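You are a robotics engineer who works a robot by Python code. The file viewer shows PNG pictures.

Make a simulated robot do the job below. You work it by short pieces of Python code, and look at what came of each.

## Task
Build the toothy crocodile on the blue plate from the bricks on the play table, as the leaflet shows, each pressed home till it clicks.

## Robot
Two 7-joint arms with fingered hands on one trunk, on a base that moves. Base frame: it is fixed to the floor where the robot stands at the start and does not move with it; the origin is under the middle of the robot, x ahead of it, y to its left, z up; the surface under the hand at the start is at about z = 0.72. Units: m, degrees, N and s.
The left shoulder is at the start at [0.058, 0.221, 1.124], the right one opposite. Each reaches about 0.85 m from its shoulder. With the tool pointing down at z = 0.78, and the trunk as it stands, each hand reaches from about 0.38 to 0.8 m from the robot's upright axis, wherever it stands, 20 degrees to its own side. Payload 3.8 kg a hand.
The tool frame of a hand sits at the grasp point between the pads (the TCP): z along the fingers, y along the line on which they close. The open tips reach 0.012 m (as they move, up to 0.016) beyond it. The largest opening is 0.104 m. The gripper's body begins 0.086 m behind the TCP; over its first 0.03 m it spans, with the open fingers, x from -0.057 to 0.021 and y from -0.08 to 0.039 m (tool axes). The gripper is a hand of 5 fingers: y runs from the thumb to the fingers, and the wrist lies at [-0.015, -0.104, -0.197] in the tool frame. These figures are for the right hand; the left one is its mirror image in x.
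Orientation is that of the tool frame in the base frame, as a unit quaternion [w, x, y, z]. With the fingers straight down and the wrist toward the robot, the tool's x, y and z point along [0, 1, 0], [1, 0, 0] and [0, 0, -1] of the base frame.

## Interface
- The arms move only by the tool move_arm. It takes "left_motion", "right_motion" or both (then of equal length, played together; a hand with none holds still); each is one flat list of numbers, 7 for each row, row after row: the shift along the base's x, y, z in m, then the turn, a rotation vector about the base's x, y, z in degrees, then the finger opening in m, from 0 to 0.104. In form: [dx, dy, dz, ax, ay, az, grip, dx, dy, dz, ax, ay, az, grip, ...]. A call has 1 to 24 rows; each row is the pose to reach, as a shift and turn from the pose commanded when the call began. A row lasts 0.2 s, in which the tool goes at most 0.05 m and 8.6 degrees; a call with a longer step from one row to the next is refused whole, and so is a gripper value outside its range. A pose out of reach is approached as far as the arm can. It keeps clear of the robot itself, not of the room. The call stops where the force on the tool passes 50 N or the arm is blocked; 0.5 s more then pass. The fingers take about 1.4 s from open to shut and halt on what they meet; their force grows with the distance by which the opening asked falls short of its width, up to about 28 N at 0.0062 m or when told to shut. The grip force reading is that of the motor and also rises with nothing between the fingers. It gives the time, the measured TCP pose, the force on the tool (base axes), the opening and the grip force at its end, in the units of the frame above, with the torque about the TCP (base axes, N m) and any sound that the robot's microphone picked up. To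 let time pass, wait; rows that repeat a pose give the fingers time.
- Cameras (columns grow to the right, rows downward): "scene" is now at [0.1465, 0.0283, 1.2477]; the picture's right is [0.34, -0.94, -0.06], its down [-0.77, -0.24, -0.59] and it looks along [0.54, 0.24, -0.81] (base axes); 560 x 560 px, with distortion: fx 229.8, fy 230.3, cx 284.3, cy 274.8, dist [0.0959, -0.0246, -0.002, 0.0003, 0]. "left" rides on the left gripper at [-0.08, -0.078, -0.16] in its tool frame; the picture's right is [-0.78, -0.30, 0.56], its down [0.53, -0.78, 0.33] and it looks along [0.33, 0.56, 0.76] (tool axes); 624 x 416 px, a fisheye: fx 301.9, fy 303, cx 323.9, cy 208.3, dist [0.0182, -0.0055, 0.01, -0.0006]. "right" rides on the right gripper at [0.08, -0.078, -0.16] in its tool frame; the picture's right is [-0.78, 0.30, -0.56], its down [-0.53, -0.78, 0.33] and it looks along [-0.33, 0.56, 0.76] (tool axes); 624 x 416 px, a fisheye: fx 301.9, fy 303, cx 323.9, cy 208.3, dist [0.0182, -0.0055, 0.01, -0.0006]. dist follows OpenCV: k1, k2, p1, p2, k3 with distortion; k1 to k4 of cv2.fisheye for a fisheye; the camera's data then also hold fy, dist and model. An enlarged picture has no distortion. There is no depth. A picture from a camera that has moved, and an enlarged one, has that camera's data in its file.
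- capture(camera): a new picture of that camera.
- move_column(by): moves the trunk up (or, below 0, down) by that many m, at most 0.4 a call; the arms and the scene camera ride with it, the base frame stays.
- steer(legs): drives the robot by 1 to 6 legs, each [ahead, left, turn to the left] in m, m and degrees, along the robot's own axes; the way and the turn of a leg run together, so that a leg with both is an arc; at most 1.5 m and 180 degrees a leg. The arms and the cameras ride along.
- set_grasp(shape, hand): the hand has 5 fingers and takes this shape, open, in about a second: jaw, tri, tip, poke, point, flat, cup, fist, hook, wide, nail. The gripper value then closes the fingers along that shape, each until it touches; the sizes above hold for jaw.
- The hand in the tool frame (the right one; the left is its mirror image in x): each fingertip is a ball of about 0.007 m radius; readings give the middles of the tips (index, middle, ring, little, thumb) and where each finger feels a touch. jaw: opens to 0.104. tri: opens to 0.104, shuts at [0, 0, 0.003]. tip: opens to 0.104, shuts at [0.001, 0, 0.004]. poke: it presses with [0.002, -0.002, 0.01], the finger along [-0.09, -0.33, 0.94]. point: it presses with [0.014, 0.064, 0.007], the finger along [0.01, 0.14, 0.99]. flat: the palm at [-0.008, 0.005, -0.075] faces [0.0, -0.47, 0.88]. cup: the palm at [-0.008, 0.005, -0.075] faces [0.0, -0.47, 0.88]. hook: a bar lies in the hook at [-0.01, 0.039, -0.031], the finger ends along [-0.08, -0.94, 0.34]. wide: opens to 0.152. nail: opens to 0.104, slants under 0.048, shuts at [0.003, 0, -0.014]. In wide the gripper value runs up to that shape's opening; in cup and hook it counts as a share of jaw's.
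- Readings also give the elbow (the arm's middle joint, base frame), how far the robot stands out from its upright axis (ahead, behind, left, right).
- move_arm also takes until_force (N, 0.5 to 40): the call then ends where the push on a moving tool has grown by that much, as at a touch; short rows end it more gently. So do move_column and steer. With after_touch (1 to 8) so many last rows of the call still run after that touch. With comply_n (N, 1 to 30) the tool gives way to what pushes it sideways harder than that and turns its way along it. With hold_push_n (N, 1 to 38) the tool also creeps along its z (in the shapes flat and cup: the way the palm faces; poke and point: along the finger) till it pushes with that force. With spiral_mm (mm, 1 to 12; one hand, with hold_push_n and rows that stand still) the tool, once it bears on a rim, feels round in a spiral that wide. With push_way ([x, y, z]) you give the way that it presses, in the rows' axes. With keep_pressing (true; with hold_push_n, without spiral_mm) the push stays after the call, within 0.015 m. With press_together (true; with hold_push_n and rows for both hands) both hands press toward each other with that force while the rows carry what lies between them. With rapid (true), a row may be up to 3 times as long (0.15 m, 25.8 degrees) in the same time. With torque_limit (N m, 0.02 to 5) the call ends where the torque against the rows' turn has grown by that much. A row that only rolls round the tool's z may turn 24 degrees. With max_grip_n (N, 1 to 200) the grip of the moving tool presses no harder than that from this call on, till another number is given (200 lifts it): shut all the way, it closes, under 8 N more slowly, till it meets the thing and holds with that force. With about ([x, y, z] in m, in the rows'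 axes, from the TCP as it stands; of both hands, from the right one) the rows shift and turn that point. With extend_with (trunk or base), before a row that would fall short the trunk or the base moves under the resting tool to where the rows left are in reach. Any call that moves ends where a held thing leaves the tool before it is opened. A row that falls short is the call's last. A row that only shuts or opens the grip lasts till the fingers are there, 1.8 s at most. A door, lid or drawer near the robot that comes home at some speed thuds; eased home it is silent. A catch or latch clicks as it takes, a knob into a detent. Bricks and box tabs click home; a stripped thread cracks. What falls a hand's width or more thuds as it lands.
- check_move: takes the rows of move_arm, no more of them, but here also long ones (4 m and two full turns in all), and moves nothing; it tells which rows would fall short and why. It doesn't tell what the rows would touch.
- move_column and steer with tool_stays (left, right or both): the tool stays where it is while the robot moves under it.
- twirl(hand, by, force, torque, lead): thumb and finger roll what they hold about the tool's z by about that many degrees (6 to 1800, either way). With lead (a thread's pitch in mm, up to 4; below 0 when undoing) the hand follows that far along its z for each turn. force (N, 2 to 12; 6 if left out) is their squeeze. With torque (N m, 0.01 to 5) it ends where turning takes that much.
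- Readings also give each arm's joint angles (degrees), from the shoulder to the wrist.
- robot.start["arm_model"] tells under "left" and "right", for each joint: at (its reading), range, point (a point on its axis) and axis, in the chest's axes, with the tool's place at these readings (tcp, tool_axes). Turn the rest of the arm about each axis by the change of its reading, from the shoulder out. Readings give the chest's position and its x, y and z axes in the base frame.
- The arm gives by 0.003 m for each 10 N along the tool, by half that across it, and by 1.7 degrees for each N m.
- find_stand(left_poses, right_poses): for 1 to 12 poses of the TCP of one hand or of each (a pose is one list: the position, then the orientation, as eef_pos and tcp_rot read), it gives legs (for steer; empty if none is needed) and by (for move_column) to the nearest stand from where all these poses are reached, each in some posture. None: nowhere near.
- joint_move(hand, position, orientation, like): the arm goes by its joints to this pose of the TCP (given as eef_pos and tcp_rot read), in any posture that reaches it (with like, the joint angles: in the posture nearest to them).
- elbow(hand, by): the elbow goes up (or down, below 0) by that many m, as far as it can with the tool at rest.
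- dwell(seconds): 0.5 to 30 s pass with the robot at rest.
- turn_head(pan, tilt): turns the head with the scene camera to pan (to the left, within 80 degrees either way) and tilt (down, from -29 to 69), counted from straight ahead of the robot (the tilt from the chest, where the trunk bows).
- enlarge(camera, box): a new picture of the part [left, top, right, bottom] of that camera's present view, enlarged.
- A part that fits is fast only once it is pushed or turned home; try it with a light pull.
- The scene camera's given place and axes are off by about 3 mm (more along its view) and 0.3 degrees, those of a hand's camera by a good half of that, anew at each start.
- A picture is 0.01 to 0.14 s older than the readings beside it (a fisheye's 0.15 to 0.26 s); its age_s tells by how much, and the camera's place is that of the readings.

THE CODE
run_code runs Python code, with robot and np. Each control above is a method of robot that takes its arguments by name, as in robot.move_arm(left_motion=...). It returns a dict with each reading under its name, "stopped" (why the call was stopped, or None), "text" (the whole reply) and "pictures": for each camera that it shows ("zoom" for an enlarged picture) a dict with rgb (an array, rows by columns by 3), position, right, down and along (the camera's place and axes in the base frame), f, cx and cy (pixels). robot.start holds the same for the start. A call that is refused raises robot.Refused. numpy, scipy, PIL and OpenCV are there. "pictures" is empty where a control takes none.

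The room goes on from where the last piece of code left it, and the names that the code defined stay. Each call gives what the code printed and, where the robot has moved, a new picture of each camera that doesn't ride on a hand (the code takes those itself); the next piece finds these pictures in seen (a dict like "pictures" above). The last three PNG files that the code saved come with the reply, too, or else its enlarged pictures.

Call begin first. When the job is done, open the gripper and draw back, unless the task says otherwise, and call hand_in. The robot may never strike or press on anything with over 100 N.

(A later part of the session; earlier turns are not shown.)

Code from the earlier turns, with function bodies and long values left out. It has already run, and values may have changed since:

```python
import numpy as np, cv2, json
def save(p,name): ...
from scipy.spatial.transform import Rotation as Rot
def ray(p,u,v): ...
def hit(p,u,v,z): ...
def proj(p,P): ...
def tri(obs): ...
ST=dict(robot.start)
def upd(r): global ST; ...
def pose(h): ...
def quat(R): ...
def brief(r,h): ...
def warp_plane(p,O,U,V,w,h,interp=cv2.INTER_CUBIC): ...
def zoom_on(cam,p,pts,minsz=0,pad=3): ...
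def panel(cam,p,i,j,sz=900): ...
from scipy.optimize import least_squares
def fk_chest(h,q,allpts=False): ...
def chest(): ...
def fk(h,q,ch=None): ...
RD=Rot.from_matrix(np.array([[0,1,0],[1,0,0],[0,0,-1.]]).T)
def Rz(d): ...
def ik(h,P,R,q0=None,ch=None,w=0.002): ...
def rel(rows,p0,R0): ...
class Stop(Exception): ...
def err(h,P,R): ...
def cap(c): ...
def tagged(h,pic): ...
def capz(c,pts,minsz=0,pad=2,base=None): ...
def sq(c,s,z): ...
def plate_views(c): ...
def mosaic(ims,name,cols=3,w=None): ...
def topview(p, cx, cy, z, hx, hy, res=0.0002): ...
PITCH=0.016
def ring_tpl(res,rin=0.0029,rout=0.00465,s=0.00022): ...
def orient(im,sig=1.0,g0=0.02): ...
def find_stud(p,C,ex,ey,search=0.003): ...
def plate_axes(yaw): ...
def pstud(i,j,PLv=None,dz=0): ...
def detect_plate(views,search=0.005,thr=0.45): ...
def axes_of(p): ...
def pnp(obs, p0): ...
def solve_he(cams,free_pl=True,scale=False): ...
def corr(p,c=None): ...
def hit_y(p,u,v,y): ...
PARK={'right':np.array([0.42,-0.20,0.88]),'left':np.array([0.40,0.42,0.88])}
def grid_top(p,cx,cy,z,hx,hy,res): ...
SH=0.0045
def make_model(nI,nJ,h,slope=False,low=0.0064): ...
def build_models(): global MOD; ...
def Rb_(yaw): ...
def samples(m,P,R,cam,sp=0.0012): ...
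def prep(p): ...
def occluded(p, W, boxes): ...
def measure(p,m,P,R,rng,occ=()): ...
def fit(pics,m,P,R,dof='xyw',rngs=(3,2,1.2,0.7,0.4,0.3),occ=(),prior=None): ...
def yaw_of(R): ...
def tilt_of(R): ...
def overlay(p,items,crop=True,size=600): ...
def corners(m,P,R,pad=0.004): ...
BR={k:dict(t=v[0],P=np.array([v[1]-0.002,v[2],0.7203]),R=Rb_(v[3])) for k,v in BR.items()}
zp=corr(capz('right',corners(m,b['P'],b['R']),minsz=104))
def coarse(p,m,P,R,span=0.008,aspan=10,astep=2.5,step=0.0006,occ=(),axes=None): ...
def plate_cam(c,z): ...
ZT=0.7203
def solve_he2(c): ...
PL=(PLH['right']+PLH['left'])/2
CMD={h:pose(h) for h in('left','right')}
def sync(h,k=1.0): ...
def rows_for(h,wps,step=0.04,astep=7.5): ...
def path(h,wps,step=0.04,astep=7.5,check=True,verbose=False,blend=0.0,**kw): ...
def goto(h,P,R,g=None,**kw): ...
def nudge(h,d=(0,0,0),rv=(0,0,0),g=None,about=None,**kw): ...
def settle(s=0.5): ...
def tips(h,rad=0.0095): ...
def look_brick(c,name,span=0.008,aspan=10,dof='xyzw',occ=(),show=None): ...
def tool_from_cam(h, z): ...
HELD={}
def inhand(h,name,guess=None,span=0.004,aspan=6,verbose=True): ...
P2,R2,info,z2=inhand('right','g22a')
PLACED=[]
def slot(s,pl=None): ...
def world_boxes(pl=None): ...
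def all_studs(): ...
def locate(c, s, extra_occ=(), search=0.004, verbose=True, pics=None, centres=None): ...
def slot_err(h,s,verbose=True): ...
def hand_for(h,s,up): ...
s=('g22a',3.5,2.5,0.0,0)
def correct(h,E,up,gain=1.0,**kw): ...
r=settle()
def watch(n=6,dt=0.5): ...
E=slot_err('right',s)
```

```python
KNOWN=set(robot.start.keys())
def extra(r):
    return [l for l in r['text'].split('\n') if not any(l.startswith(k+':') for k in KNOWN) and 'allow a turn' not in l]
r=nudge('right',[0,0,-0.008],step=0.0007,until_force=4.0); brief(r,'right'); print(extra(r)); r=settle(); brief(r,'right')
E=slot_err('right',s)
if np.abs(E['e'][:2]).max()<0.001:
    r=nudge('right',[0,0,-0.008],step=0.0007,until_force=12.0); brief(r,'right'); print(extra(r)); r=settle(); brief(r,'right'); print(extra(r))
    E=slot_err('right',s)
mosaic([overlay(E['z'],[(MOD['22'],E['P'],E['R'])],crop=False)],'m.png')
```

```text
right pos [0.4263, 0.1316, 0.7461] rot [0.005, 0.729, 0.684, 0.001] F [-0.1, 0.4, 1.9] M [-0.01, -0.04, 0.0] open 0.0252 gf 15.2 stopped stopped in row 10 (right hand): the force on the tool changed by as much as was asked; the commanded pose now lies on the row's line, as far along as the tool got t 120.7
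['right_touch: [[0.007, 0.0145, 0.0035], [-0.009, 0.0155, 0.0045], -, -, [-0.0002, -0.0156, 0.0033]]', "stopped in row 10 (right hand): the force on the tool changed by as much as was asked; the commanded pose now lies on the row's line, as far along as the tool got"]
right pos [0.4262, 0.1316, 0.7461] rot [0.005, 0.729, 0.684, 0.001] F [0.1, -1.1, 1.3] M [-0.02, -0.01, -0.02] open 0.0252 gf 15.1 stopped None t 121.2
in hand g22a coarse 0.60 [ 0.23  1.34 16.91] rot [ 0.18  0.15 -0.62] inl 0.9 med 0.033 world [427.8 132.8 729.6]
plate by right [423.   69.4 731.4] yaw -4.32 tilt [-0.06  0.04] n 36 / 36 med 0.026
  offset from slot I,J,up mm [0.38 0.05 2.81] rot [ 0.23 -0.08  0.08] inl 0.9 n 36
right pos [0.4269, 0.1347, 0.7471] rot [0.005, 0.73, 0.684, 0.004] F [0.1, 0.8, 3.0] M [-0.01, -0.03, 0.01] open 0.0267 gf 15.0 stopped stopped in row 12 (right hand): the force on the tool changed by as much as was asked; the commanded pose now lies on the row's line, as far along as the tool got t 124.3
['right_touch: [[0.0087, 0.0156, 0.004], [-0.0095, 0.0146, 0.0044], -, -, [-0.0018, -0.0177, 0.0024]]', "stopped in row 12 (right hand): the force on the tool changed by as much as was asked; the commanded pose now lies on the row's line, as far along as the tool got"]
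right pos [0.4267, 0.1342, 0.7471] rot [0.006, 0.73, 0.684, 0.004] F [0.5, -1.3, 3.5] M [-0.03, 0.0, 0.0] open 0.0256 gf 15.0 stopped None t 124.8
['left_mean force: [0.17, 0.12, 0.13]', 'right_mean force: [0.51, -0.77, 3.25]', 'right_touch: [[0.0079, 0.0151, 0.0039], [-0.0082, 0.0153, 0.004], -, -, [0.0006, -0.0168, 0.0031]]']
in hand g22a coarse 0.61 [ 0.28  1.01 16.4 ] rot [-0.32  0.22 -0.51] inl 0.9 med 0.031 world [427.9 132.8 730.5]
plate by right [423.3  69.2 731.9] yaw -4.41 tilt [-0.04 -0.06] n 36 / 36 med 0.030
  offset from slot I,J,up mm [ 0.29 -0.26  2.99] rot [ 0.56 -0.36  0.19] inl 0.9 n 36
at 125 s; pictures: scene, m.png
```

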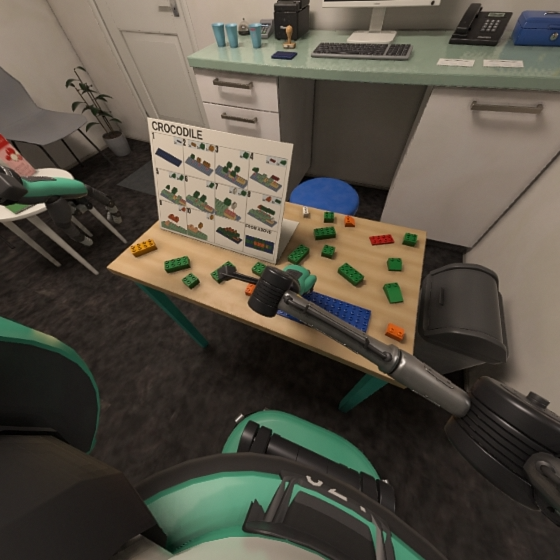

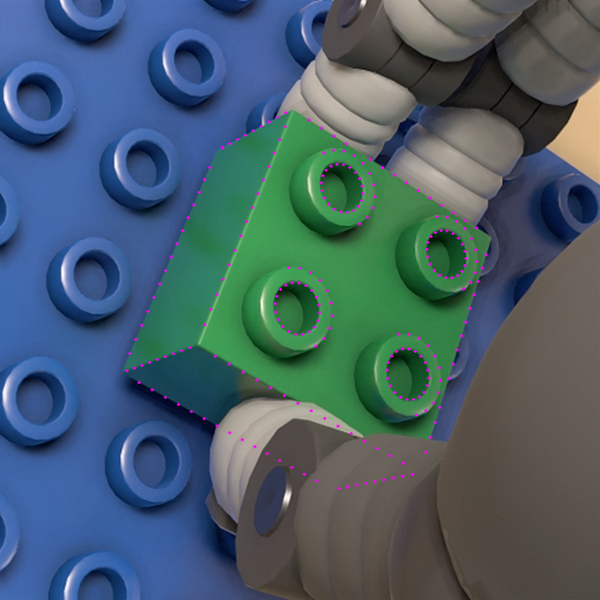

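```python
r=nudge('right',max_grip_n=26); 
r=nudge('right',[0,0,-0.016],step=0.001,until_force=22.0); brief(r,'right'); print(extra(r)); r=settle(); brief(r,'right'); print(extra(r))
E=slot_err('right',s)
mosaic([overlay(E['z'],[(MOD['22'],E['P'],E['R'])],crop=False)],'m.png')
```

```text
right pos [0.4278, 0.1326, 0.745] rot [0.002, 0.729, 0.684, 0.007] F [0.5, 0.0, 5.4] M [-0.01, -0.01, 0.01] open 0.0234 gf 25.8 stopped stopped in row 15 (right hand): the force on the tool changed by as much as was asked; the commanded pose now lies on the row's line, as far along as the tool got t 128.9
['right_touch: [[0.0094, 0.0152, 0.0046], [-0.008, 0.0153, 0.0026], -, -, [-0.0005, -0.017, 0.0034]]', "stopped in row 15 (right hand): the force on the tool changed by as much as was asked; the commanded pose now lies on the row's line, as far along as the tool got"]
right pos [0.4276, 0.1327, 0.745] rot [0.002, 0.729, 0.684, 0.007] F [1.0, -0.1, 4.9] M [-0.03, -0.03, 0.01] open 0.0233 gf 26.1 stopped None t 129.4
['left_mean force: [0.04, -0.14, -0.25]', 'right_mean force: [0.48, -0.91, 5.41]', 'right_touch: [[0.0098, 0.0152, 0.0042], [-0.0082, 0.0144, 0.0033], -, -, [0.0003, -0.0167, 0.0029]]']
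in hand g22a coarse 0.63 [ 0.28  1.02 15.72] rot [-0.95  0.11 -0.43] inl 0.91 med 0.031 world [428.6 134.4 729.2]
plate by right [423.6  70.2 730.9] yaw -4.41 tilt [-0.11  0.06] n 37 / 37 med 0.032
  offset from slot I,J,up mm [-0.43  0.03  2.91] rot [ 0.56 -0.59  0.27] inl 0.91 n 37
at 129 s; pictures: scene, m.png
```

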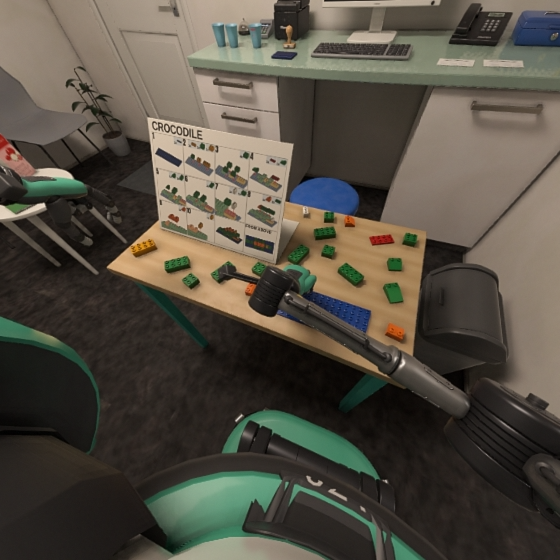

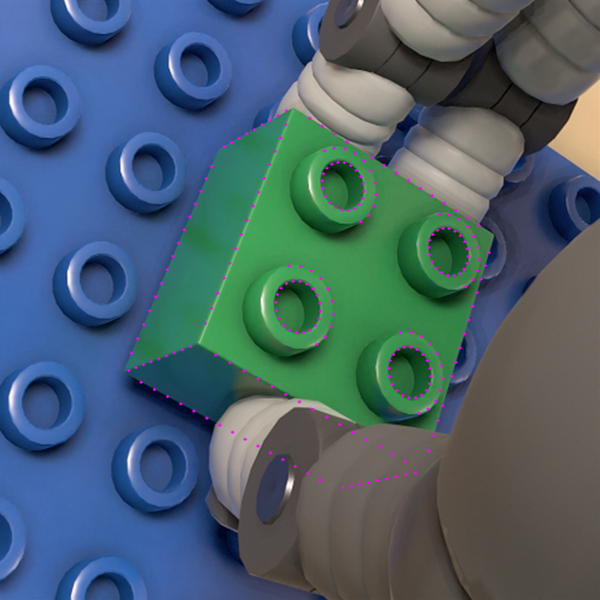

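```python
def dimfit(p,m,P,R,occ=()):
    P,R,info=fit([p],m,P,R,'xyzuvw',rngs=(0.7,0.5,0.4,0.3),occ=occ)
    a=measure(p,m,P,R,0.4,occ); X=a['X'];K=a['K']; box=K<100
    D=np.zeros((5,len(X),3))
    D[0,:,0]=-np.sign(X[:,0])*(np.abs(np.abs(X[:,0])-m['a'])<1e-6)*box; D[0,:,1]=-np.sign(X[:,1])*(np.abs(np.abs(X[:,1])-m['b'])<1e-6)*box
    D[1,:,2]=np.where(box,X[:,2]/m['h'],1); D[2,:,2]=~box
    for n in np.where(~box)[0]:
        v=X[n]-m['studs'][K[n]%100]; v[2]=0; D[3 if K[n]<200 else 4,n]=v/np.linalg.norm(v)
    def f(x):
        Xn=X+np.tensordot(x[6:]*1e-3,D,1); Pn=P+x[:3]*1e-3; Rn=Rot.from_rotvec(np.radians(x[3:6]))*R
        return ((proj(p,Pn+Rn.apply(Xn))-a['uv'])*a['n']).sum(1)/a['sc']*a['w']
    s_=least_squares(f,np.zeros(11),loss='cauchy',f_scale=0.06)
    print('shift',s_.x[:3].round(2),'rot',s_.x[3:6].round(2),'gap,h,sh,rin,rout',s_.x[6:].round(3),'med',np.median(np.abs(s_.fun)).round(3),'z0',round(P[2]*1000,2))
dimfit(zp,MOD['22'],np.array([0.64049,-0.01976,0.71555]),Rb_(-21.3))
dimfit(E['z'],MOD['22'],E['P'],E['R'],tips('right'))
dimfit(z2,MOD['22'],P2,R2)
ims=[]
for n in('g24b','g22e','g24d','o3'):
    try:
        P,R,info,z=look_brick('right',n,dof='xyzuvw'); ims.append(overlay(z,[(MOD[BR[n]['t']],P,R)])); dimfit(z,MOD[BR[n]['t']],P,R)
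    except Exception as ex: print(n,ex)
for n in('y24','g24e','g24d'):
    try:
        P,R,info,z=look_brick('left',n,dof='xyzuvw'); ims.append(overlay(z,[(MOD[BR[n]['t']],P,R)])); dimfit(z,MOD[BR[n]['t']],P,R)
    except Exception as ex: print(n,ex)
mosaic(ims,'m.png',cols=4,w=450)
```

```text
shift [-0.62  1.12  2.54] rot [0.19 0.05 0.04] gap,h,sh,rin,rout [ 0.172 -0.361 -0.077  0.043  0.054] med 0.02 z0 715.55
shift [-0.8   0.91  1.83] rot [0.02 0.12 0.01] gap,h,sh,rin,rout [ 0.195 -0.12  -0.182  0.041  0.034] med 0.018 z0 729.24
shift [-0.46  1.17  2.02] rot [0.18 0.05 0.06] gap,h,sh,rin,rout [ 0.168 -0.349 -0.035  0.046  0.054] med 0.023 z0 750.36
g24b right coarse 0.83 P [582.4 159.3 718.2] yaw 69.7 tilt [-0.5  0.1] inl 0.98 med 0.042
shift [-3.29  0.86  2.67] rot [0.08 0.47 0.04] gap,h,sh,rin,rout [ 0.236 -0.423  0.013 -0.031  0.007] med 0.023 z0 718.22
g22e right coarse 0.76 P [496.8 251.  718.1] yaw -14.4 tilt [-0.3  0. ] inl 0.95 med 0.027
shift [-1.9  -0.42  2.46] rot [-0.04  0.09 -0.03] gap,h,sh,rin,rout [ 0.219 -0.244 -0.12   0.027 -0.028] med 0.015 z0 718.06
g24d right coarse 0.84 P [456.  344.6 719.4] yaw 65.5 tilt [0.1 0.2] inl 0.77 med 0.064
shift [-0.45 -0.51  0.63] rot [ 0.36 -0.09  0.05] gap,h,sh,rin,rout [ 0.2    0.218 -0.099 -0.02  -0.021] med 0.039 z0 719.38
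o3 right coarse 0.82 P [426.3 240.4 718.3] yaw -179.2 tilt [0.4 0.9] inl 0.85 med 0.057
shift [-0.78 -0.23  1.77] rot [ 0.22 -0.17 -0.05] gap,h,sh,rin,rout [ 0.193  0.239 -0.476  0.111  0.01 ] med 0.04 z0 718.36
y24 left coarse 0.84 P [461.9 620.2 718.9] yaw 51.2 tilt [-0.3  0.2] inl 0.85 med 0.08
shift [-1.43 -1.19  2.83] rot [0.28 0.19 0.18] gap,h,sh,rin,rout [ 0.228 -0.166 -0.217  0.069  0.033] med 0.03 z0 718.89
g24e left coarse 0.81 P [436.8 483.8 720. ] yaw 37.3 tilt [0.5 0.7] inl 0.81 med 0.092
shift [-0.54  0.08  1.03] rot [ 0.6  -0.34  0.12] gap,h,sh,rin,rout [ 0.244  0.765 -0.647  0.142  0.116] med 0.026 z0 720.02
g24d left coarse 0.78 P [454.1 341.6 718.8] yaw 65.7 tilt [-0.4  0. ] inl 0.95 med 0.036
shift [-1.71  1.39  3.86] rot [ 0.34  0.45 -0.06] gap,h,sh,rin,rout [ 0.174 -0.513 -0.222  0.052 -0.015] med 0.023 z0 718.77
at 129 s; pictures: m.png
```

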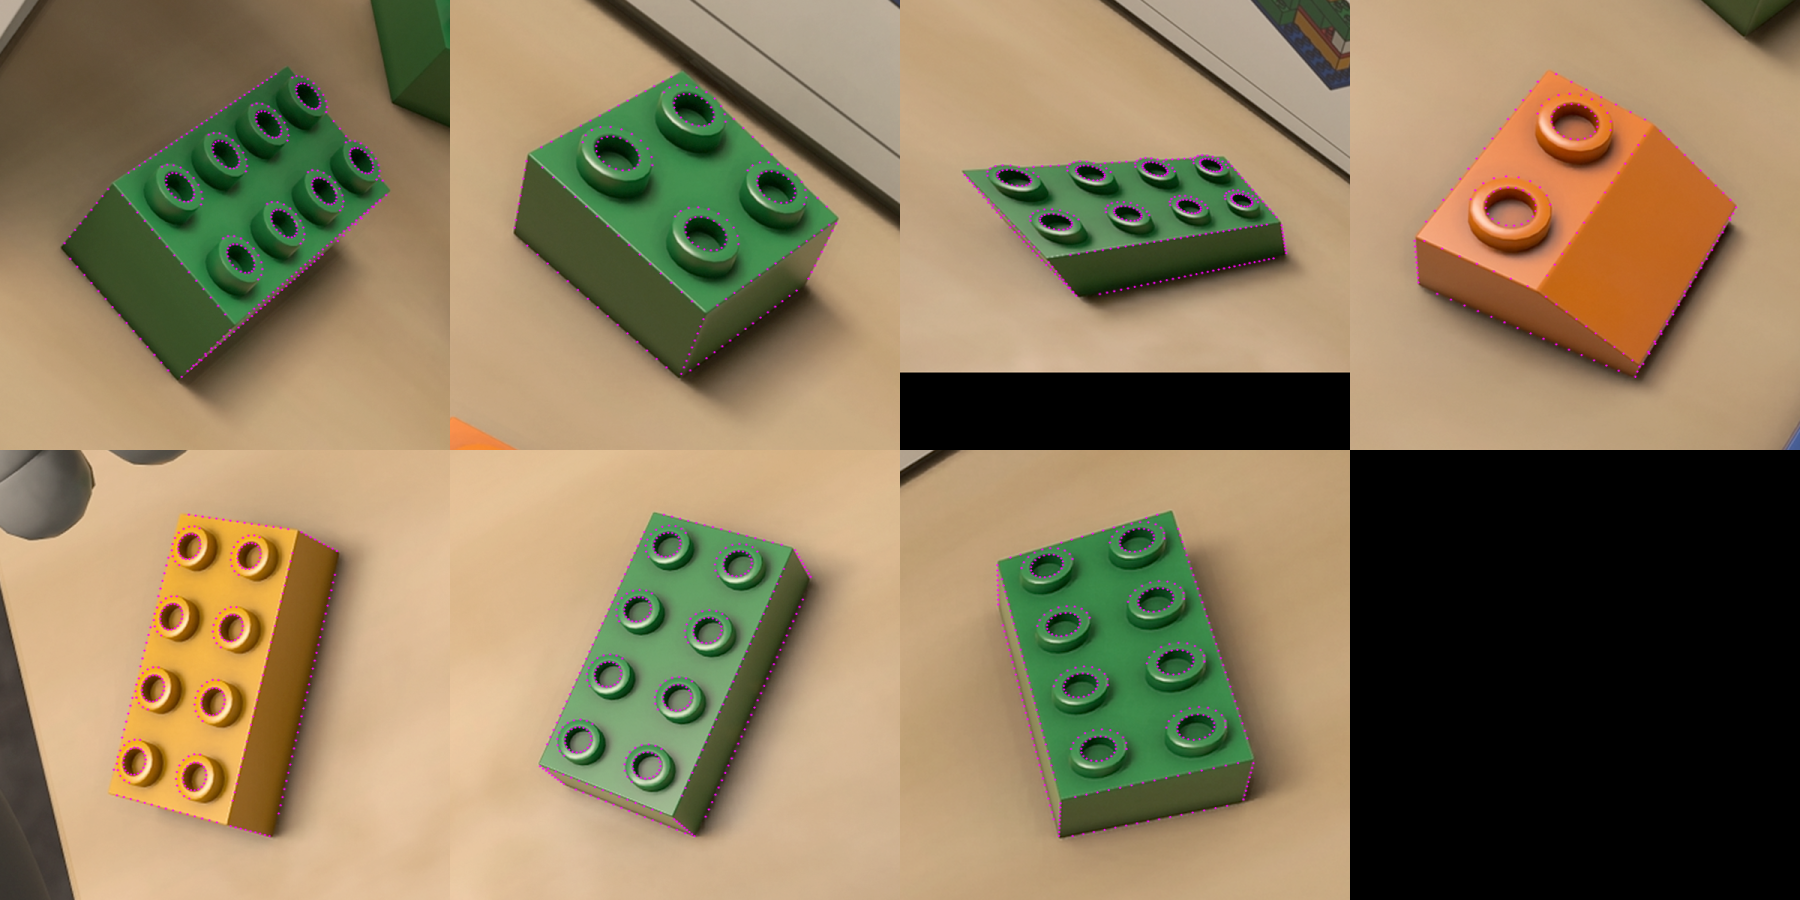

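```python
GAP=0.0003; build_models()
import inspect
def samples(m,P,R,cam,sp=0.0012):
    c=R.inv().apply(cam-P); X=[];T=[];K=[]
    for k,(p,q,n1,n2) in enumerate(m['edges']):
        if (c-p)@n1>0 or (c-p)@n2>0:
            L=np.linalg.norm(q-p); n=max(2,int(L/sp))
            for t in np.linspace(0.08,0.92,n): X.append(p+(q-p)*t);T.append((q-p)/L);K.append(k)
    ne=len(X)
    for k,s in enumerate(m['studs']):
        v=c-s; v=v[:2]/np.linalg.norm(v[:2])
        for th in np.linspace(0,2*np.pi,20,endpoint=False):
            d=np.array([np.cos(th),np.sin(th),0]);tt=np.array([-d[1],d[0],0])
            X.append(s+0.00294*d-[0,0,0.0004]);T.append(tt);K.append(100+k)
            if d[:2]@v<0.1: X.append(s+0.00468*d-[0,0,0.0005]);T.append(tt);K.append(200+k)
    X=np.array(X);T=np.array(T);K=np.array(K); keep=np.ones(len(X),bool)
    X[:ne,2]=0.00015+X[:ne,2]*(m['h']-0.00025)/m['h']
    for s in m['studs']:
        for hh in np.linspace(0,SH,5):
            z=s[2]-hh; t=(z-X[:ne,2])/(c[2]-X[:ne,2]); Q=X[:ne]+t[:,None]*(c-X[:ne])
            keep[:ne]&=~((t>-1e-6)&(np.linalg.norm(Q[:,:2]-s[:2],axis=1)<0.0053))
    return X[keep],T[keep],K[keep]
def slot_err(h,s,verbose=True):
    P,R,info,z=inhand(h,s[0],verbose=verbose); m=MOD[BR[s[0]]['t']]
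    L=locate(h,s,[(P,R,m)]+tips(h,0.012),verbose=verbose)
    A=axes_of(z); pb=L['M'].T@(A.T@(P-z['position'])-L['t']); Rb2=Rot.from_matrix(L['M'].T@A.T@R.as_matrix())
    e=pb-np.array([(s[1]-7.5)*PITCH,(s[2]-2.5)*PITCH,s[3]-SH+0.0004]); a=np.degrees((Rb2*Rz(s[4]).inv()).as_rotvec())
    print('  offset from slot I,J,up mm',(e*1000).round(2),'rot',a.round(2),'inl',info['inl'],'n',L['n'])
    return dict(e=e,a=a,P=P,R=R,z=z,L=L,info=info)
E=slot_err('right',s)
nudge('right',[0,0,0.005],step=0.002,max_grip_n=18); settle(1.0)
E=slot_err('right',s)
correct('right',E,0.007); settle(); E=slot_err('right',s)
correct('right',E,0.006,gain=0.8); settle(); E=slot_err('right',s)
r=nudge('right',[0,0,-0.008],step=0.0007,until_force=4.0); brief(r,'right'); print(extra(r)); r=settle(); brief(r,'right')
E=slot_err('right',s)
mosaic([overlay(E['z'],[(MOD['22'],E['P'],E['R'])],crop=False)],'m.png')
```

```text
in hand g22a coarse 0.63 [ 1.2   0.15 13.89] rot [-0.89  0.22 -0.39] inl 0.92 med 0.018 world [427.7 135.4 731.1]
plate by right [423.6  70.2 730.9] yaw -4.40 tilt [-0.12  0.06] n 37 / 37 med 0.029
  offset from slot I,J,up mm [-1.33 -0.88  4.34] rot [ 0.44 -0.52  0.31] inl 0.92 n 37
in hand g22a coarse 0.61 [ 0.8   0.06 14.37] rot [-0.22  1.01 -0.12] inl 0.91 med 0.018 world [426.7 133.3 734.6]
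plate by right [423.4  69.2 732.2] yaw -4.30 tilt [-0.06  0.05] n 36 / 36 med 0.027
  offset from slot I,J,up mm [-0.14 -1.53  6.59] rot [-0.57  0.02  0.58] inl 0.91 n 36
in hand g22a coarse 0.64 [ 0.77  0.13 14.51] rot [-0.21  1.01 -0.11] inl 0.92 med 0.018 world [429.3 132.7 733.9]
plate by right [424.1  69.4 731. ] yaw -4.40 tilt [-0.06  0.1 ] n 38 / 38 med 0.024
  offset from slot I,J,up mm [0.46 0.39 7.13] rot [ 0.09 -0.21  0.1 ] inl 0.92 n 38
in hand g22a coarse 0.64 [ 0.76  0.14 14.53] rot [-0.23  1.02 -0.11] inl 0.92 med 0.019 world [428.2 133.3 733.6]
plate by right [423.1  68.8 731.9] yaw -4.52 tilt [-0.    0.06] n 37 / 37 med 0.026
  offset from slot I,J,up mm [-0.68  0.    5.86] rot [ 0.09 -0.25  0.09] inl 0.92 n 37
right pos [0.4281, 0.1332, 0.745] rot [0.007, 0.733, 0.68, 0.006] F [0.2, -0.2, 0.7] M [-0.02, 0.0, -0.01] open 0.025 gf 17.8 stopped stopped in row 9 (right hand): the force on the tool changed by as much as was asked; the commanded pose now lies on the row's line, as far along as the tool got t 135.8
['right_touch: [[0.0086, 0.0152, 0.0033], [-0.0085, 0.0148, 0.0033], -, -, [-0.0006, -0.0172, 0.0027]]', "stopped in row 9 (right hand): the force on the tool changed by as much as was asked; the commanded pose now lies on the row's line, as far along as the tool got"]
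right pos [0.4281, 0.1333, 0.745] rot [0.007, 0.733, 0.68, 0.006] F [0.3, -0.6, 1.5] M [0.0, 0.03, -0.05] open 0.025 gf 18.0 stopped None t 136.3
in hand g22a coarse 0.64 [ 1.11 -0.05 14.14] rot [0.24 0.55 0.15] inl 0.92 med 0.015 world [427.6 133.7 730.3]
plate by right [422.8  70.  731.2] yaw -4.27 tilt [-0.01  0.04] n 36 / 36 med 0.026
  offset from slot I,J,up mm [ 0.12 -0.03  3.24] rot [0.53 0.2  0.22] inl 0.92 n 36
at 136 s; pictures: scene, m.png
```

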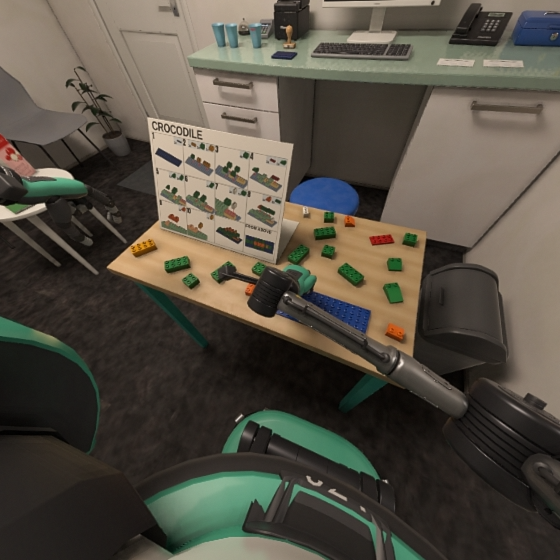

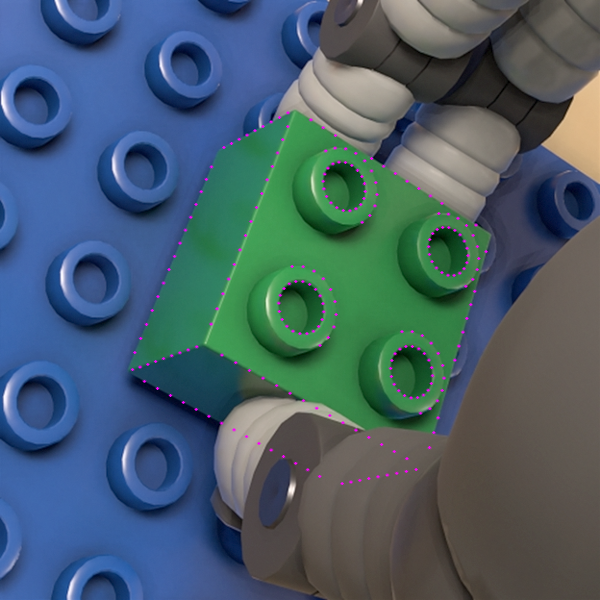

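```python
r=nudge('right',[0,0,-0.016],step=0.001,until_force=20.0); brief(r,'right'); print(extra(r)); r=settle(); brief(r,'right'); print(extra(r))
E=slot_err('right',s)
mosaic([overlay(E['z'],[(MOD['22'],E['P'],E['R'])],crop=False)],'m.png')
```

```text
right pos [0.4277, 0.1334, 0.7417] rot [0.005, 0.733, 0.681, 0.008] F [0.2, 0.8, 3.0] M [0.0, 0.03, -0.01] open 0.025 gf 17.9 stopped stopped in row 15 (right hand): the force on the tool changed by as much as was asked; the commanded pose now lies on the row's line, as far along as the tool got t 139.9
['right_touch: [[0.0082, 0.0146, 0.0039], [-0.0092, 0.0155, 0.0017], -, -, [-0.0007, -0.0164, 0.0026]]', "stopped in row 15 (right hand): the force on the tool changed by as much as was asked; the commanded pose now lies on the row's line, as far along as the tool got"]
right pos [0.4274, 0.133, 0.7417] rot [0.006, 0.733, 0.681, 0.009] F [-0.2, 1.4, 2.6] M [-0.04, 0.03, 0.0] open 0.0249 gf 18.4 stopped None t 140.4
['left_mean force: [0.13, 0.25, -0.17]', 'right_mean force: [-0.17, 0.72, 2.89]', 'right_touch: [[0.0076, 0.0139, 0.0037], [-0.0091, 0.015, 0.0039], -, -, [-0.0002, -0.0158, 0.003]]']
in hand g22a coarse 0.56 [ 0.58  0.27 14.2 ] rot [-2.41  1.02 -0.07] inl 0.91 med 0.022 world [429.7 133.8 728.9]
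plate by right [424.8  70.2 731.9] yaw -4.35 tilt [-0.04  0.12] n 37 / 37 med 0.028
  offset from slot I,J,up mm [0.14 0.   1.21] rot [ 0.13 -2.02  0.17] inl 0.91 n 37
at 140 s; pictures: scene, m.png
```

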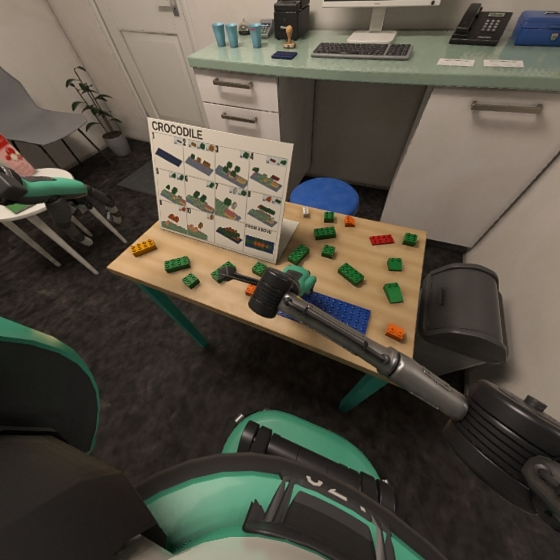

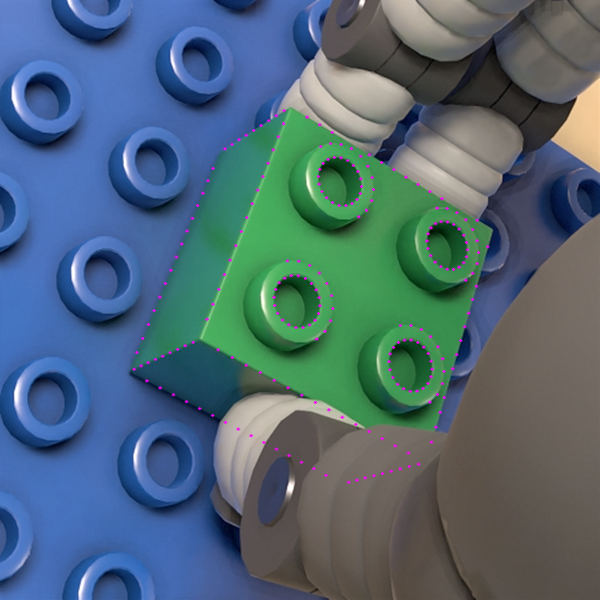

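```python
r=nudge('right',g=0.040); r=nudge('right',[0,0,0.005],step=0.003); settle()
HELD['right']=('g22a',HELD['right'][1]+[0,0,0.0045],HELD['right'][2])
E=slot_err('right',s)
r=nudge('right',g=0.0,max_grip_n=20); settle(); E=slot_err('right',s)
r=nudge('right',[0,0,-0.018],step=0.001,until_force=24.0); brief(r,'right'); print(extra(r)); r=settle(); brief(r,'right'); print(extra(r))
E=slot_err('right',s)
mosaic([overlay(E['z'],[(MOD['22'],E['P'],E['R'])],crop=False)],'m.png')
```

```text
in hand g22a coarse 0.69 [ 1.42  0.12 17.77] rot [-2.36  0.93 -0.02] inl 0.99 med 0.03 world [429.  134.2 729.1]
plate by right [424.1  70.5 731.9] yaw -4.37 tilt [-0.09  0.02] n 35 / 35 med 0.027
  offset from slot I,J,up mm [ 0.09 -0.    1.28] rot [ 0.17 -2.06  0.16] inl 0.99 n 35
in hand g22a coarse 0.66 [ 1.42 -0.36 17.7 ] rot [-2.33  0.96  0.17] inl 0.92 med 0.023 world [428.5 134.2 728.9]
plate by right [423.8  70.5 731.9] yaw -4.21 tilt [-0.05  0.04] n 36 / 36 med 0.025
  offset from slot I,J,up mm [0.13 0.04 1.15] rot [ 0.16 -2.01  0.16] inl 0.92 n 36
right pos [0.4277, 0.1327, 0.744] rot [0.005, 0.733, 0.68, 0.013] F [1.0, -0.5, 4.0] M [0.0, -0.01, -0.03] open 0.0247 gf 20.0 stopped stopped in row 18 (right hand): the force on the tool changed by as much as was asked; the commanded pose now lies on the row's line, as far along as the tool got t 149.0
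['right_touch: [[0.0085, 0.0136, 0.0039], [-0.0089, 0.0144, 0.0024], -, -, [0.0001, -0.0171, 0.0031]]', 'heard: click', "stopped in row 18 (right hand): the force on the tool changed by as much as was asked; the commanded pose now lies on the row's line, as far along as the tool got"]
right pos [0.4274, 0.1327, 0.744] rot [0.007, 0.733, 0.68, 0.008] F [1.6, 1.0, 3.6] M [-0.02, -0.02, -0.03] open 0.0244 gf 20.0 stopped None t 149.5
['left_mean force: [0.04, 0.26, -0.22]', 'right_mean force: [0.68, -0.41, 4.05]', 'right_touch: [[0.0087, 0.0156, 0.004], [-0.0089, 0.0152, 0.0032], -, -, [0.0001, -0.0174, 0.0029]]']
in hand g22a coarse 0.64 [ 1.88 -0.62 16.03] rot [-0.22  1.22  0.35] inl 0.91 med 0.022 world [428.9 134.8 727.1]
plate by right [424.4  71.  731.1] yaw -4.20 tilt [-0.1   0.18] n 36 / 36 med 0.025
  offset from slot I,J,up mm [ 0.01 -0.17  0.31] rot [-0.13  0.05  0.28] inl 0.91 n 36
at 150 s; pictures: scene, m.png
```

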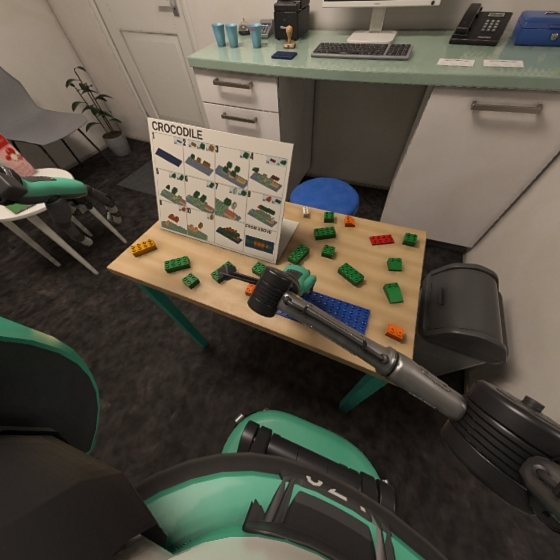

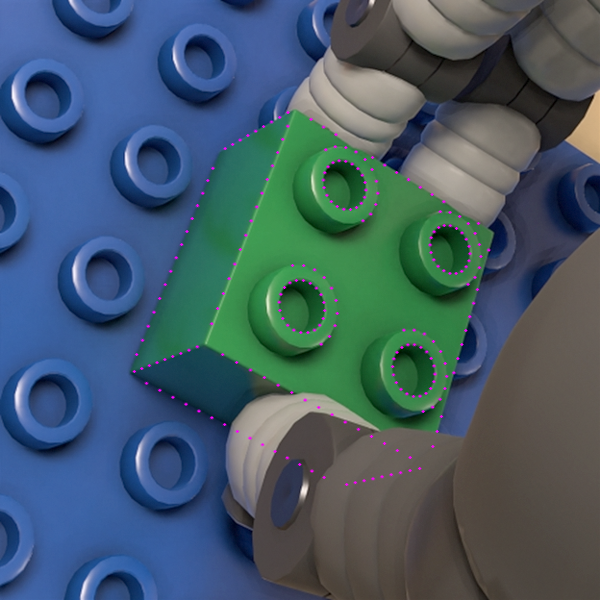

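```python
def release(h,s=None,g=0.046,up=0.05):
    nudge(h,[0,0,0.0008]); nudge(h,g=g)
    if s is not None: PLACED.append(s)
    nudge(h,[0,0,0.012],step=0.006); nudge(h,[0,0,up-0.012],step=0.02,blend=0.5)
release('right',s)
c,C=CMD['right']; path('right',[(np.r_[c[:2],0.83],C),(PARK['right'],RD)],blend=0.4)
def travel(h,P,R,g=None,z=0.83,via=()):
    c,C=CMD[h]; P=np.array(P,float); w=[]
    if c[2]<z-0.005: w.append((np.r_[c[:2],z],C,g))
    w+=[(v[0],v[1],g) for v in via]
    w.append((np.r_[P[:2],max(z,P[2])],R,g))
    path(h,w,blend=0.3)
    if P[2]<z: goto(h,P,R,g,step=0.02)
def pick(h,name,hyaw,width=0.0314,gz=0.018,off=(0,0),force=18,clear=0.020,lift=0.04,via=(),hover=0.055,stop_before=False):
    # hyaw: hand yaw relative to the brick's J direction; off: grasp point in the brick's I,J
    b=BR[name]; m=MOD[b['t']]; ims=[]
    def tgt(P,R): return P+R.apply([off[0],off[1],0]),Rz(yaw_of(R)+hyaw)*RD
    P,R=tgt(b['P'],b['R']); travel(h,P+[0,0,hover],R,width+clear,via=via); settle()
    Pb,Rb2,info,z=look_brick(h,name,occ=tips(h)); ims.append(overlay(z,[(m,Pb,Rb2)]))
    if info['inl']<0.6: mosaic(ims,'m.png'); raise Stop('poor fit')
    b.update(P=Pb,R=Rb2); tp,tR=tool_from_cam(h,z); P,R=tgt(Pb,Rb2); c,C=CMD[h]
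    P=c+(P-tp); R=R*tR.inv()*C
    path(h,[(P+[0,0,0.04],R)]); path(h,[(P+[0,0,gz],R)],step=0.006,until_force=6); settle()
    for it in range(3):
        Pb,Rb2,info,z=look_brick(h,name,span=0.004,aspan=5,occ=tips(h)); tp,tR=tool_from_cam(h,z); P,R=tgt(Pb,Rb2)
        e=P+[0,0,gz]-tp; a=np.degrees((R*tR.inv()).as_rotvec()); print('  grasp error',(e*1000).round(1),a.round(1),'F',ST[h+'_contact_force'])
        if info['inl']<0.55 or np.abs(e).max()>0.005: mosaic(ims+[overlay(z,[(m,Pb,Rb2)])],'m.png'); raise Stop('poor fit or far off')
        if np.abs(e).max()<0.0007 and abs(a[2])<1: break
        if it<2: nudge(h,e,a); settle()
    HELD[h]=(name,tR.inv().apply(Pb-tp),tR.inv()*Rb2); ims.append(overlay(z,[(m,Pb,Rb2)]))
    if stop_before: mosaic(ims,'m.png'); return
    nudge(h,g=width+0.004); r=nudge(h,g=0.0,max_grip_n=force); r=settle(); brief(r,h)
    nudge(h,[0,0,0.008],step=0.004); nudge(h,[0,0,lift-0.008],step=0.015); r=settle(); print(r.get(h+'_touch'))
    P,R,info,z=inhand(h,name); ims.append(overlay(z,[(m,P,R)])); mosaic(ims,'m.png',w=450)
    return info
BR['y24'].update(P=np.array([0.4605,0.619,ZT]),R=Rb_(51.2))
sync('left'); print(ST['left_joint angles'])
pick('left','y24',0); print(ST['left_joint angles'],ST['left_elbow'])
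```

```text
[4.4, 141.9, -51.8, 110.2, 41.8, 21.9, 80.4]
y24 left coarse 0.77 P [462.3 618.7 721. ] yaw 51.4 tilt [0. 0.] inl 0.96 med 0.047
y24 left coarse 0.60 P [460.1 618.3 720.7] yaw 51.5 tilt [0. 0.] inl 0.81 med 0.037
  grasp error [-0.4  0.8 -0.1] [ 0.1 -0.1  0.1] F [0.0, -0.7, -0.1]
y24 left coarse 0.60 P [460.4 618.4 721.4] yaw 51.4 tilt [0. 0.] inl 0.82 med 0.043
  grasp error [0.7 0.2 0.1] [-0.  -0.1  0.1] F [0.0, -0.8, 0.2]
left pos [0.4602, 0.618, 0.7386] rot [0.001, 0.331, 0.943, 0.0] F [-0.1, 0.0, 0.2] M [-0.02, -0.01, 0.0] open 0.0254 gf 18.0 stopped None t 165.8
[[-0.0091, 0.0146, 0.0043], [0.0089, 0.0148, 0.003], None, None, [-0.0011, -0.0172, 0.0026]]
in hand y24 coarse 0.51 [-0.1  -0.33 17.28] rot [ 1.55  0.24 -0.87] inl 0.76 med 0.037 world [460.2 619.4 760.6]
[-32.4, 126.1, -17.2, 88.9, 60.9, -19.2, 105.9] [0.1867, 0.4613, 1.229]
at 168 s; pictures: scene, m.png
```

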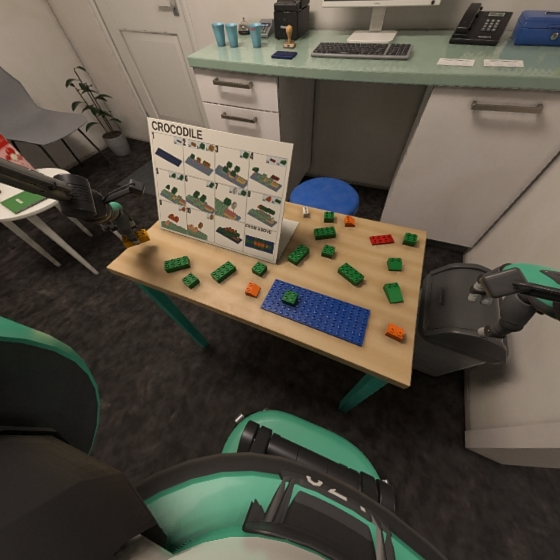

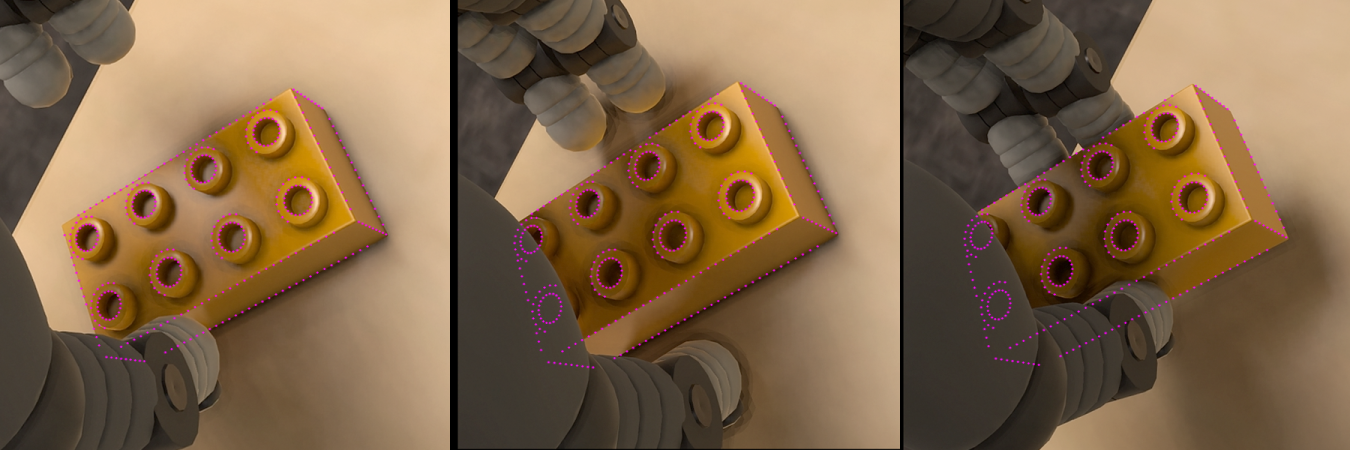

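```python
PARK['right']=np.array([0.40,-0.29,0.86]); goto('right',PARK['right'],RD); print(ST['right_elbow'],ST['stands out'])
def align(h,s,up=0.0062,tol=0.0004,n=5):
    E=slot_err(h,s,False)
    for it in range(n):
        if E['info']['inl']<0.5 or E['L']['n']<8 or np.abs(E['e'][:2]).max()>0.005 or np.abs(E['a']).max()>8:
            show(E,s); raise Stop('doubtful measurement')
        ok=np.abs(E['e'][:2]).max()<tol and abs(E['a'][2])<0.7 and np.abs(E['a'][:2]).max()<0.8
        if ok and E['e'][2]<up+0.0008: break
        correct(h,E,up if (it>0 or E['e'][2]<up+0.003) else up+0.001,gain=1.0 if it==0 else 0.8); settle(); E=slot_err(h,s,False)
    return E
def show(E,s):
    mosaic([overlay(E['z'],[(MOD[BR[s[0]]['t']],E['P'],E['R'])],crop=False),E['L']['pics'][0]],'m.png',w=520)
CLICKS=[]
def push(h,F,depth=None,step=0.001):
    depth=depth or min(0.024,0.008+F*0.0006)
    r=nudge(h,[0,0,-depth],step=step,until_force=F); ex=[l for l in extra(r) if 'touch' not in l and 'mean' not in l]
    r2=settle(); ex+=[l for l in extra(r2) if 'heard' in l]
    print('push',F,[l[:60] for l in ex],'F',r2[h+'_contact_force']); return any('click' in l for l in ex)
def carry(h,s,up=0.014,z=0.83,via=()):
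    P,R=hand_for(h,s,up); travel(h,P,R,z=z,via=via); settle()
s=('y24',12.5,2.5,0.0,0)
carry('left',s,z=0.81,via=[([0.41,0.45,0.81],Rz(10)*RD)]); print(ST['left_joint angles'],ST['left_elbow'])
E=align('left',s); show(E,s)
```

```text
[0.0723, -0.5063, 1.1866] [0.504, 0.316, 0.677, 0.582]
[31.5, 20.9, -58.4, 118.5, -0.8, -90.3, 58.7] [0.1794, 0.3004, 0.8694]
  offset from slot I,J,up mm [ 3.74 -1.27 13.99] rot [-0.24 -1.51 -1.26] inl 0.76 n 28
  offset from slot I,J,up mm [0.1  0.35 6.87] rot [ 0.26 -0.14 -0.27] inl 0.77 n 28
at 177 s; pictures: scene, m.png
```

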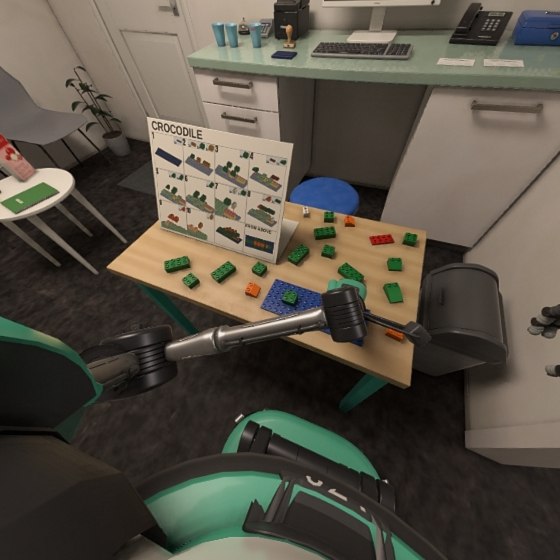

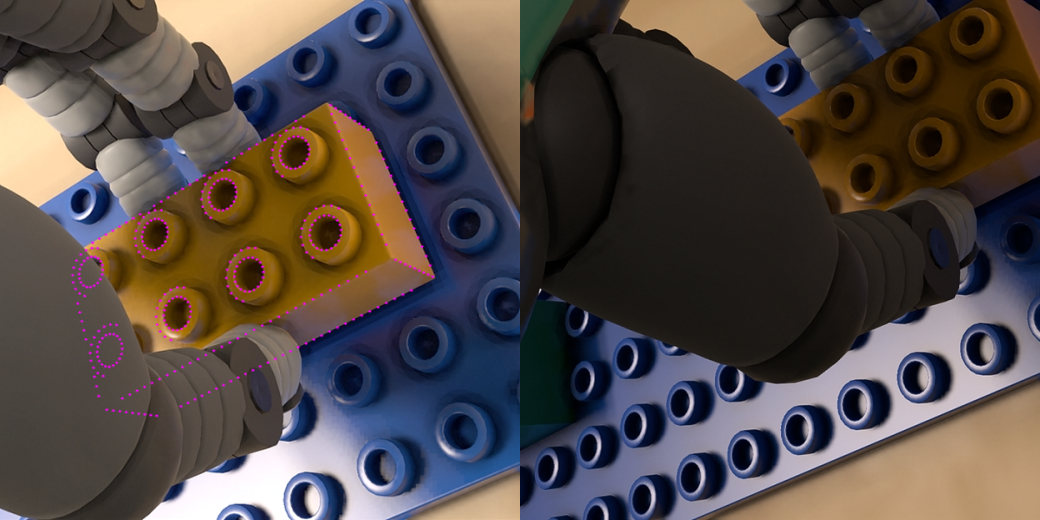

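```python
print(E['L']['P'],yaw_of(E['L']['R']),CMD['left'][0],ST['left_eef_pos'])
push('left',4,0.008,0.0007); E=slot_err('left',s)
if E['e'][2]<0.0039 and np.abs(E['e'][:2]).max()<0.0007:
    c=push('left',26); E=slot_err('left',s)
show(E,s)
```

```text
[0.42113225 0.06979105 0.73137322] -3.927003757044161 [ 0.41813052 -0.00758575  0.75142965] [0.4186, -0.0083, 0.7516]
push 4 ['stopped in row 9 (left hand): the force on the tool changed '] F [0.8, 0.9, 0.7]
in hand y24 coarse 0.56 [-0.61 -0.81 17.34] rot [-0.1   0.42 -2.12] inl 0.76 med 0.029 world [417.8  -7.9 731.1]
plate by left [422.1  71.4 730.9] yaw -3.90 tilt [-0.05 -0.  ] n 29 / 30 med 0.027
  offset from slot I,J,up mm [-0.66  1.08  4.35] rot [ 0.05 -0.11 -0.58] inl 0.76 n 29
at 180 s; pictures: scene, m.png
```

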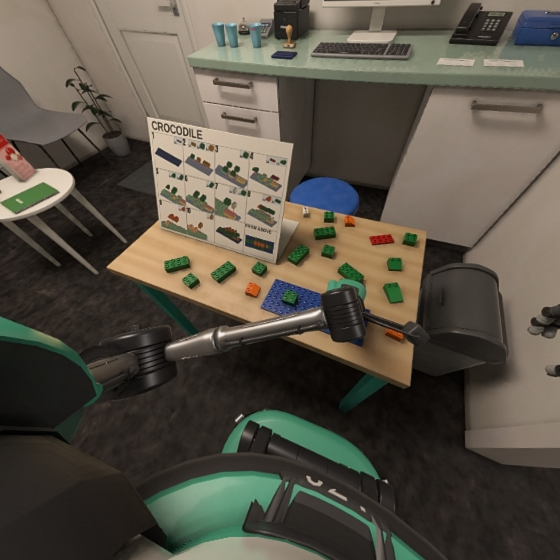

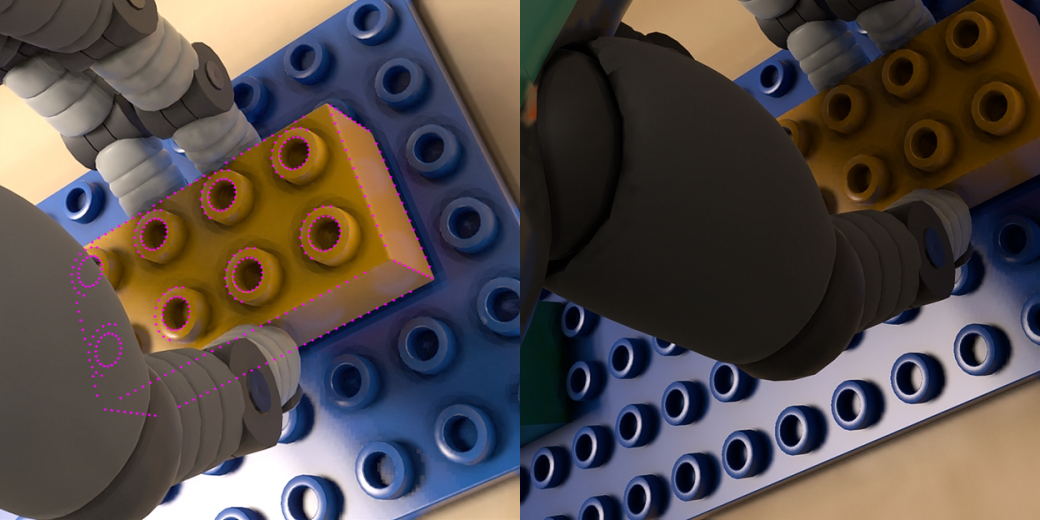

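```python
def entered(E): return E['e'][2]<0.0039 and np.abs(E['e'][:2]).max()<0.0007 and abs(E['a'][2])<1.5
def enter(h,s,E=None,n=7):
    if E is None: push(h,3.5,0.007,0.0007); E=slot_err(h,s,False)
    for it in range(n):
        if entered(E): return E
        if E['info']['inl']<0.5 or E['L']['n']<8 or np.abs(E['e'][:2]).max()>0.004 or np.abs(E['a']).max()>8 or E['e'][2]>0.0075:
            show(E,s); raise Stop('doubtful measurement')
        correct(h,E,E['e'][2]+0.0002,gain=0.9); push(h,3.0,0.005,0.0007); E=slot_err(h,s,False)
    if entered(E): return E
    show(E,s); raise Stop('not entered')
E=enter('left',s,E)
c=push('left',26); E=slot_err('left',s); show(E,s)
```

```text
push 3.0 ['stopped in row 6 (left hand): the force on the tool changed '] F [-0.5, -0.1, 1.5]
  offset from slot I,J,up mm [ 0.08 -0.1   3.52] rot [-0.13  0.01 -0.03] inl 0.76 n 30
push 26 ['stopped in row 21 (left hand): the force on the tool changed'] F [2.5, 0.2, 4.4]
in hand y24 coarse 0.54 [-0.16 -1.02 15.98] rot [ 1.54  0.54 -2.31] inl 0.76 med 0.029 world [416.8  -9.2 727.2]
plate by left [422.2  70.5 731.2] yaw -3.89 tilt [ 0.05 -0.47] n 29 / 29 med 0.033
  offset from slot I,J,up mm [-0.08  0.02  0.74] rot [ 0.16  1.33 -0.11] inl 0.76 n 29
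at 188 s; pictures: scene, m.png
```

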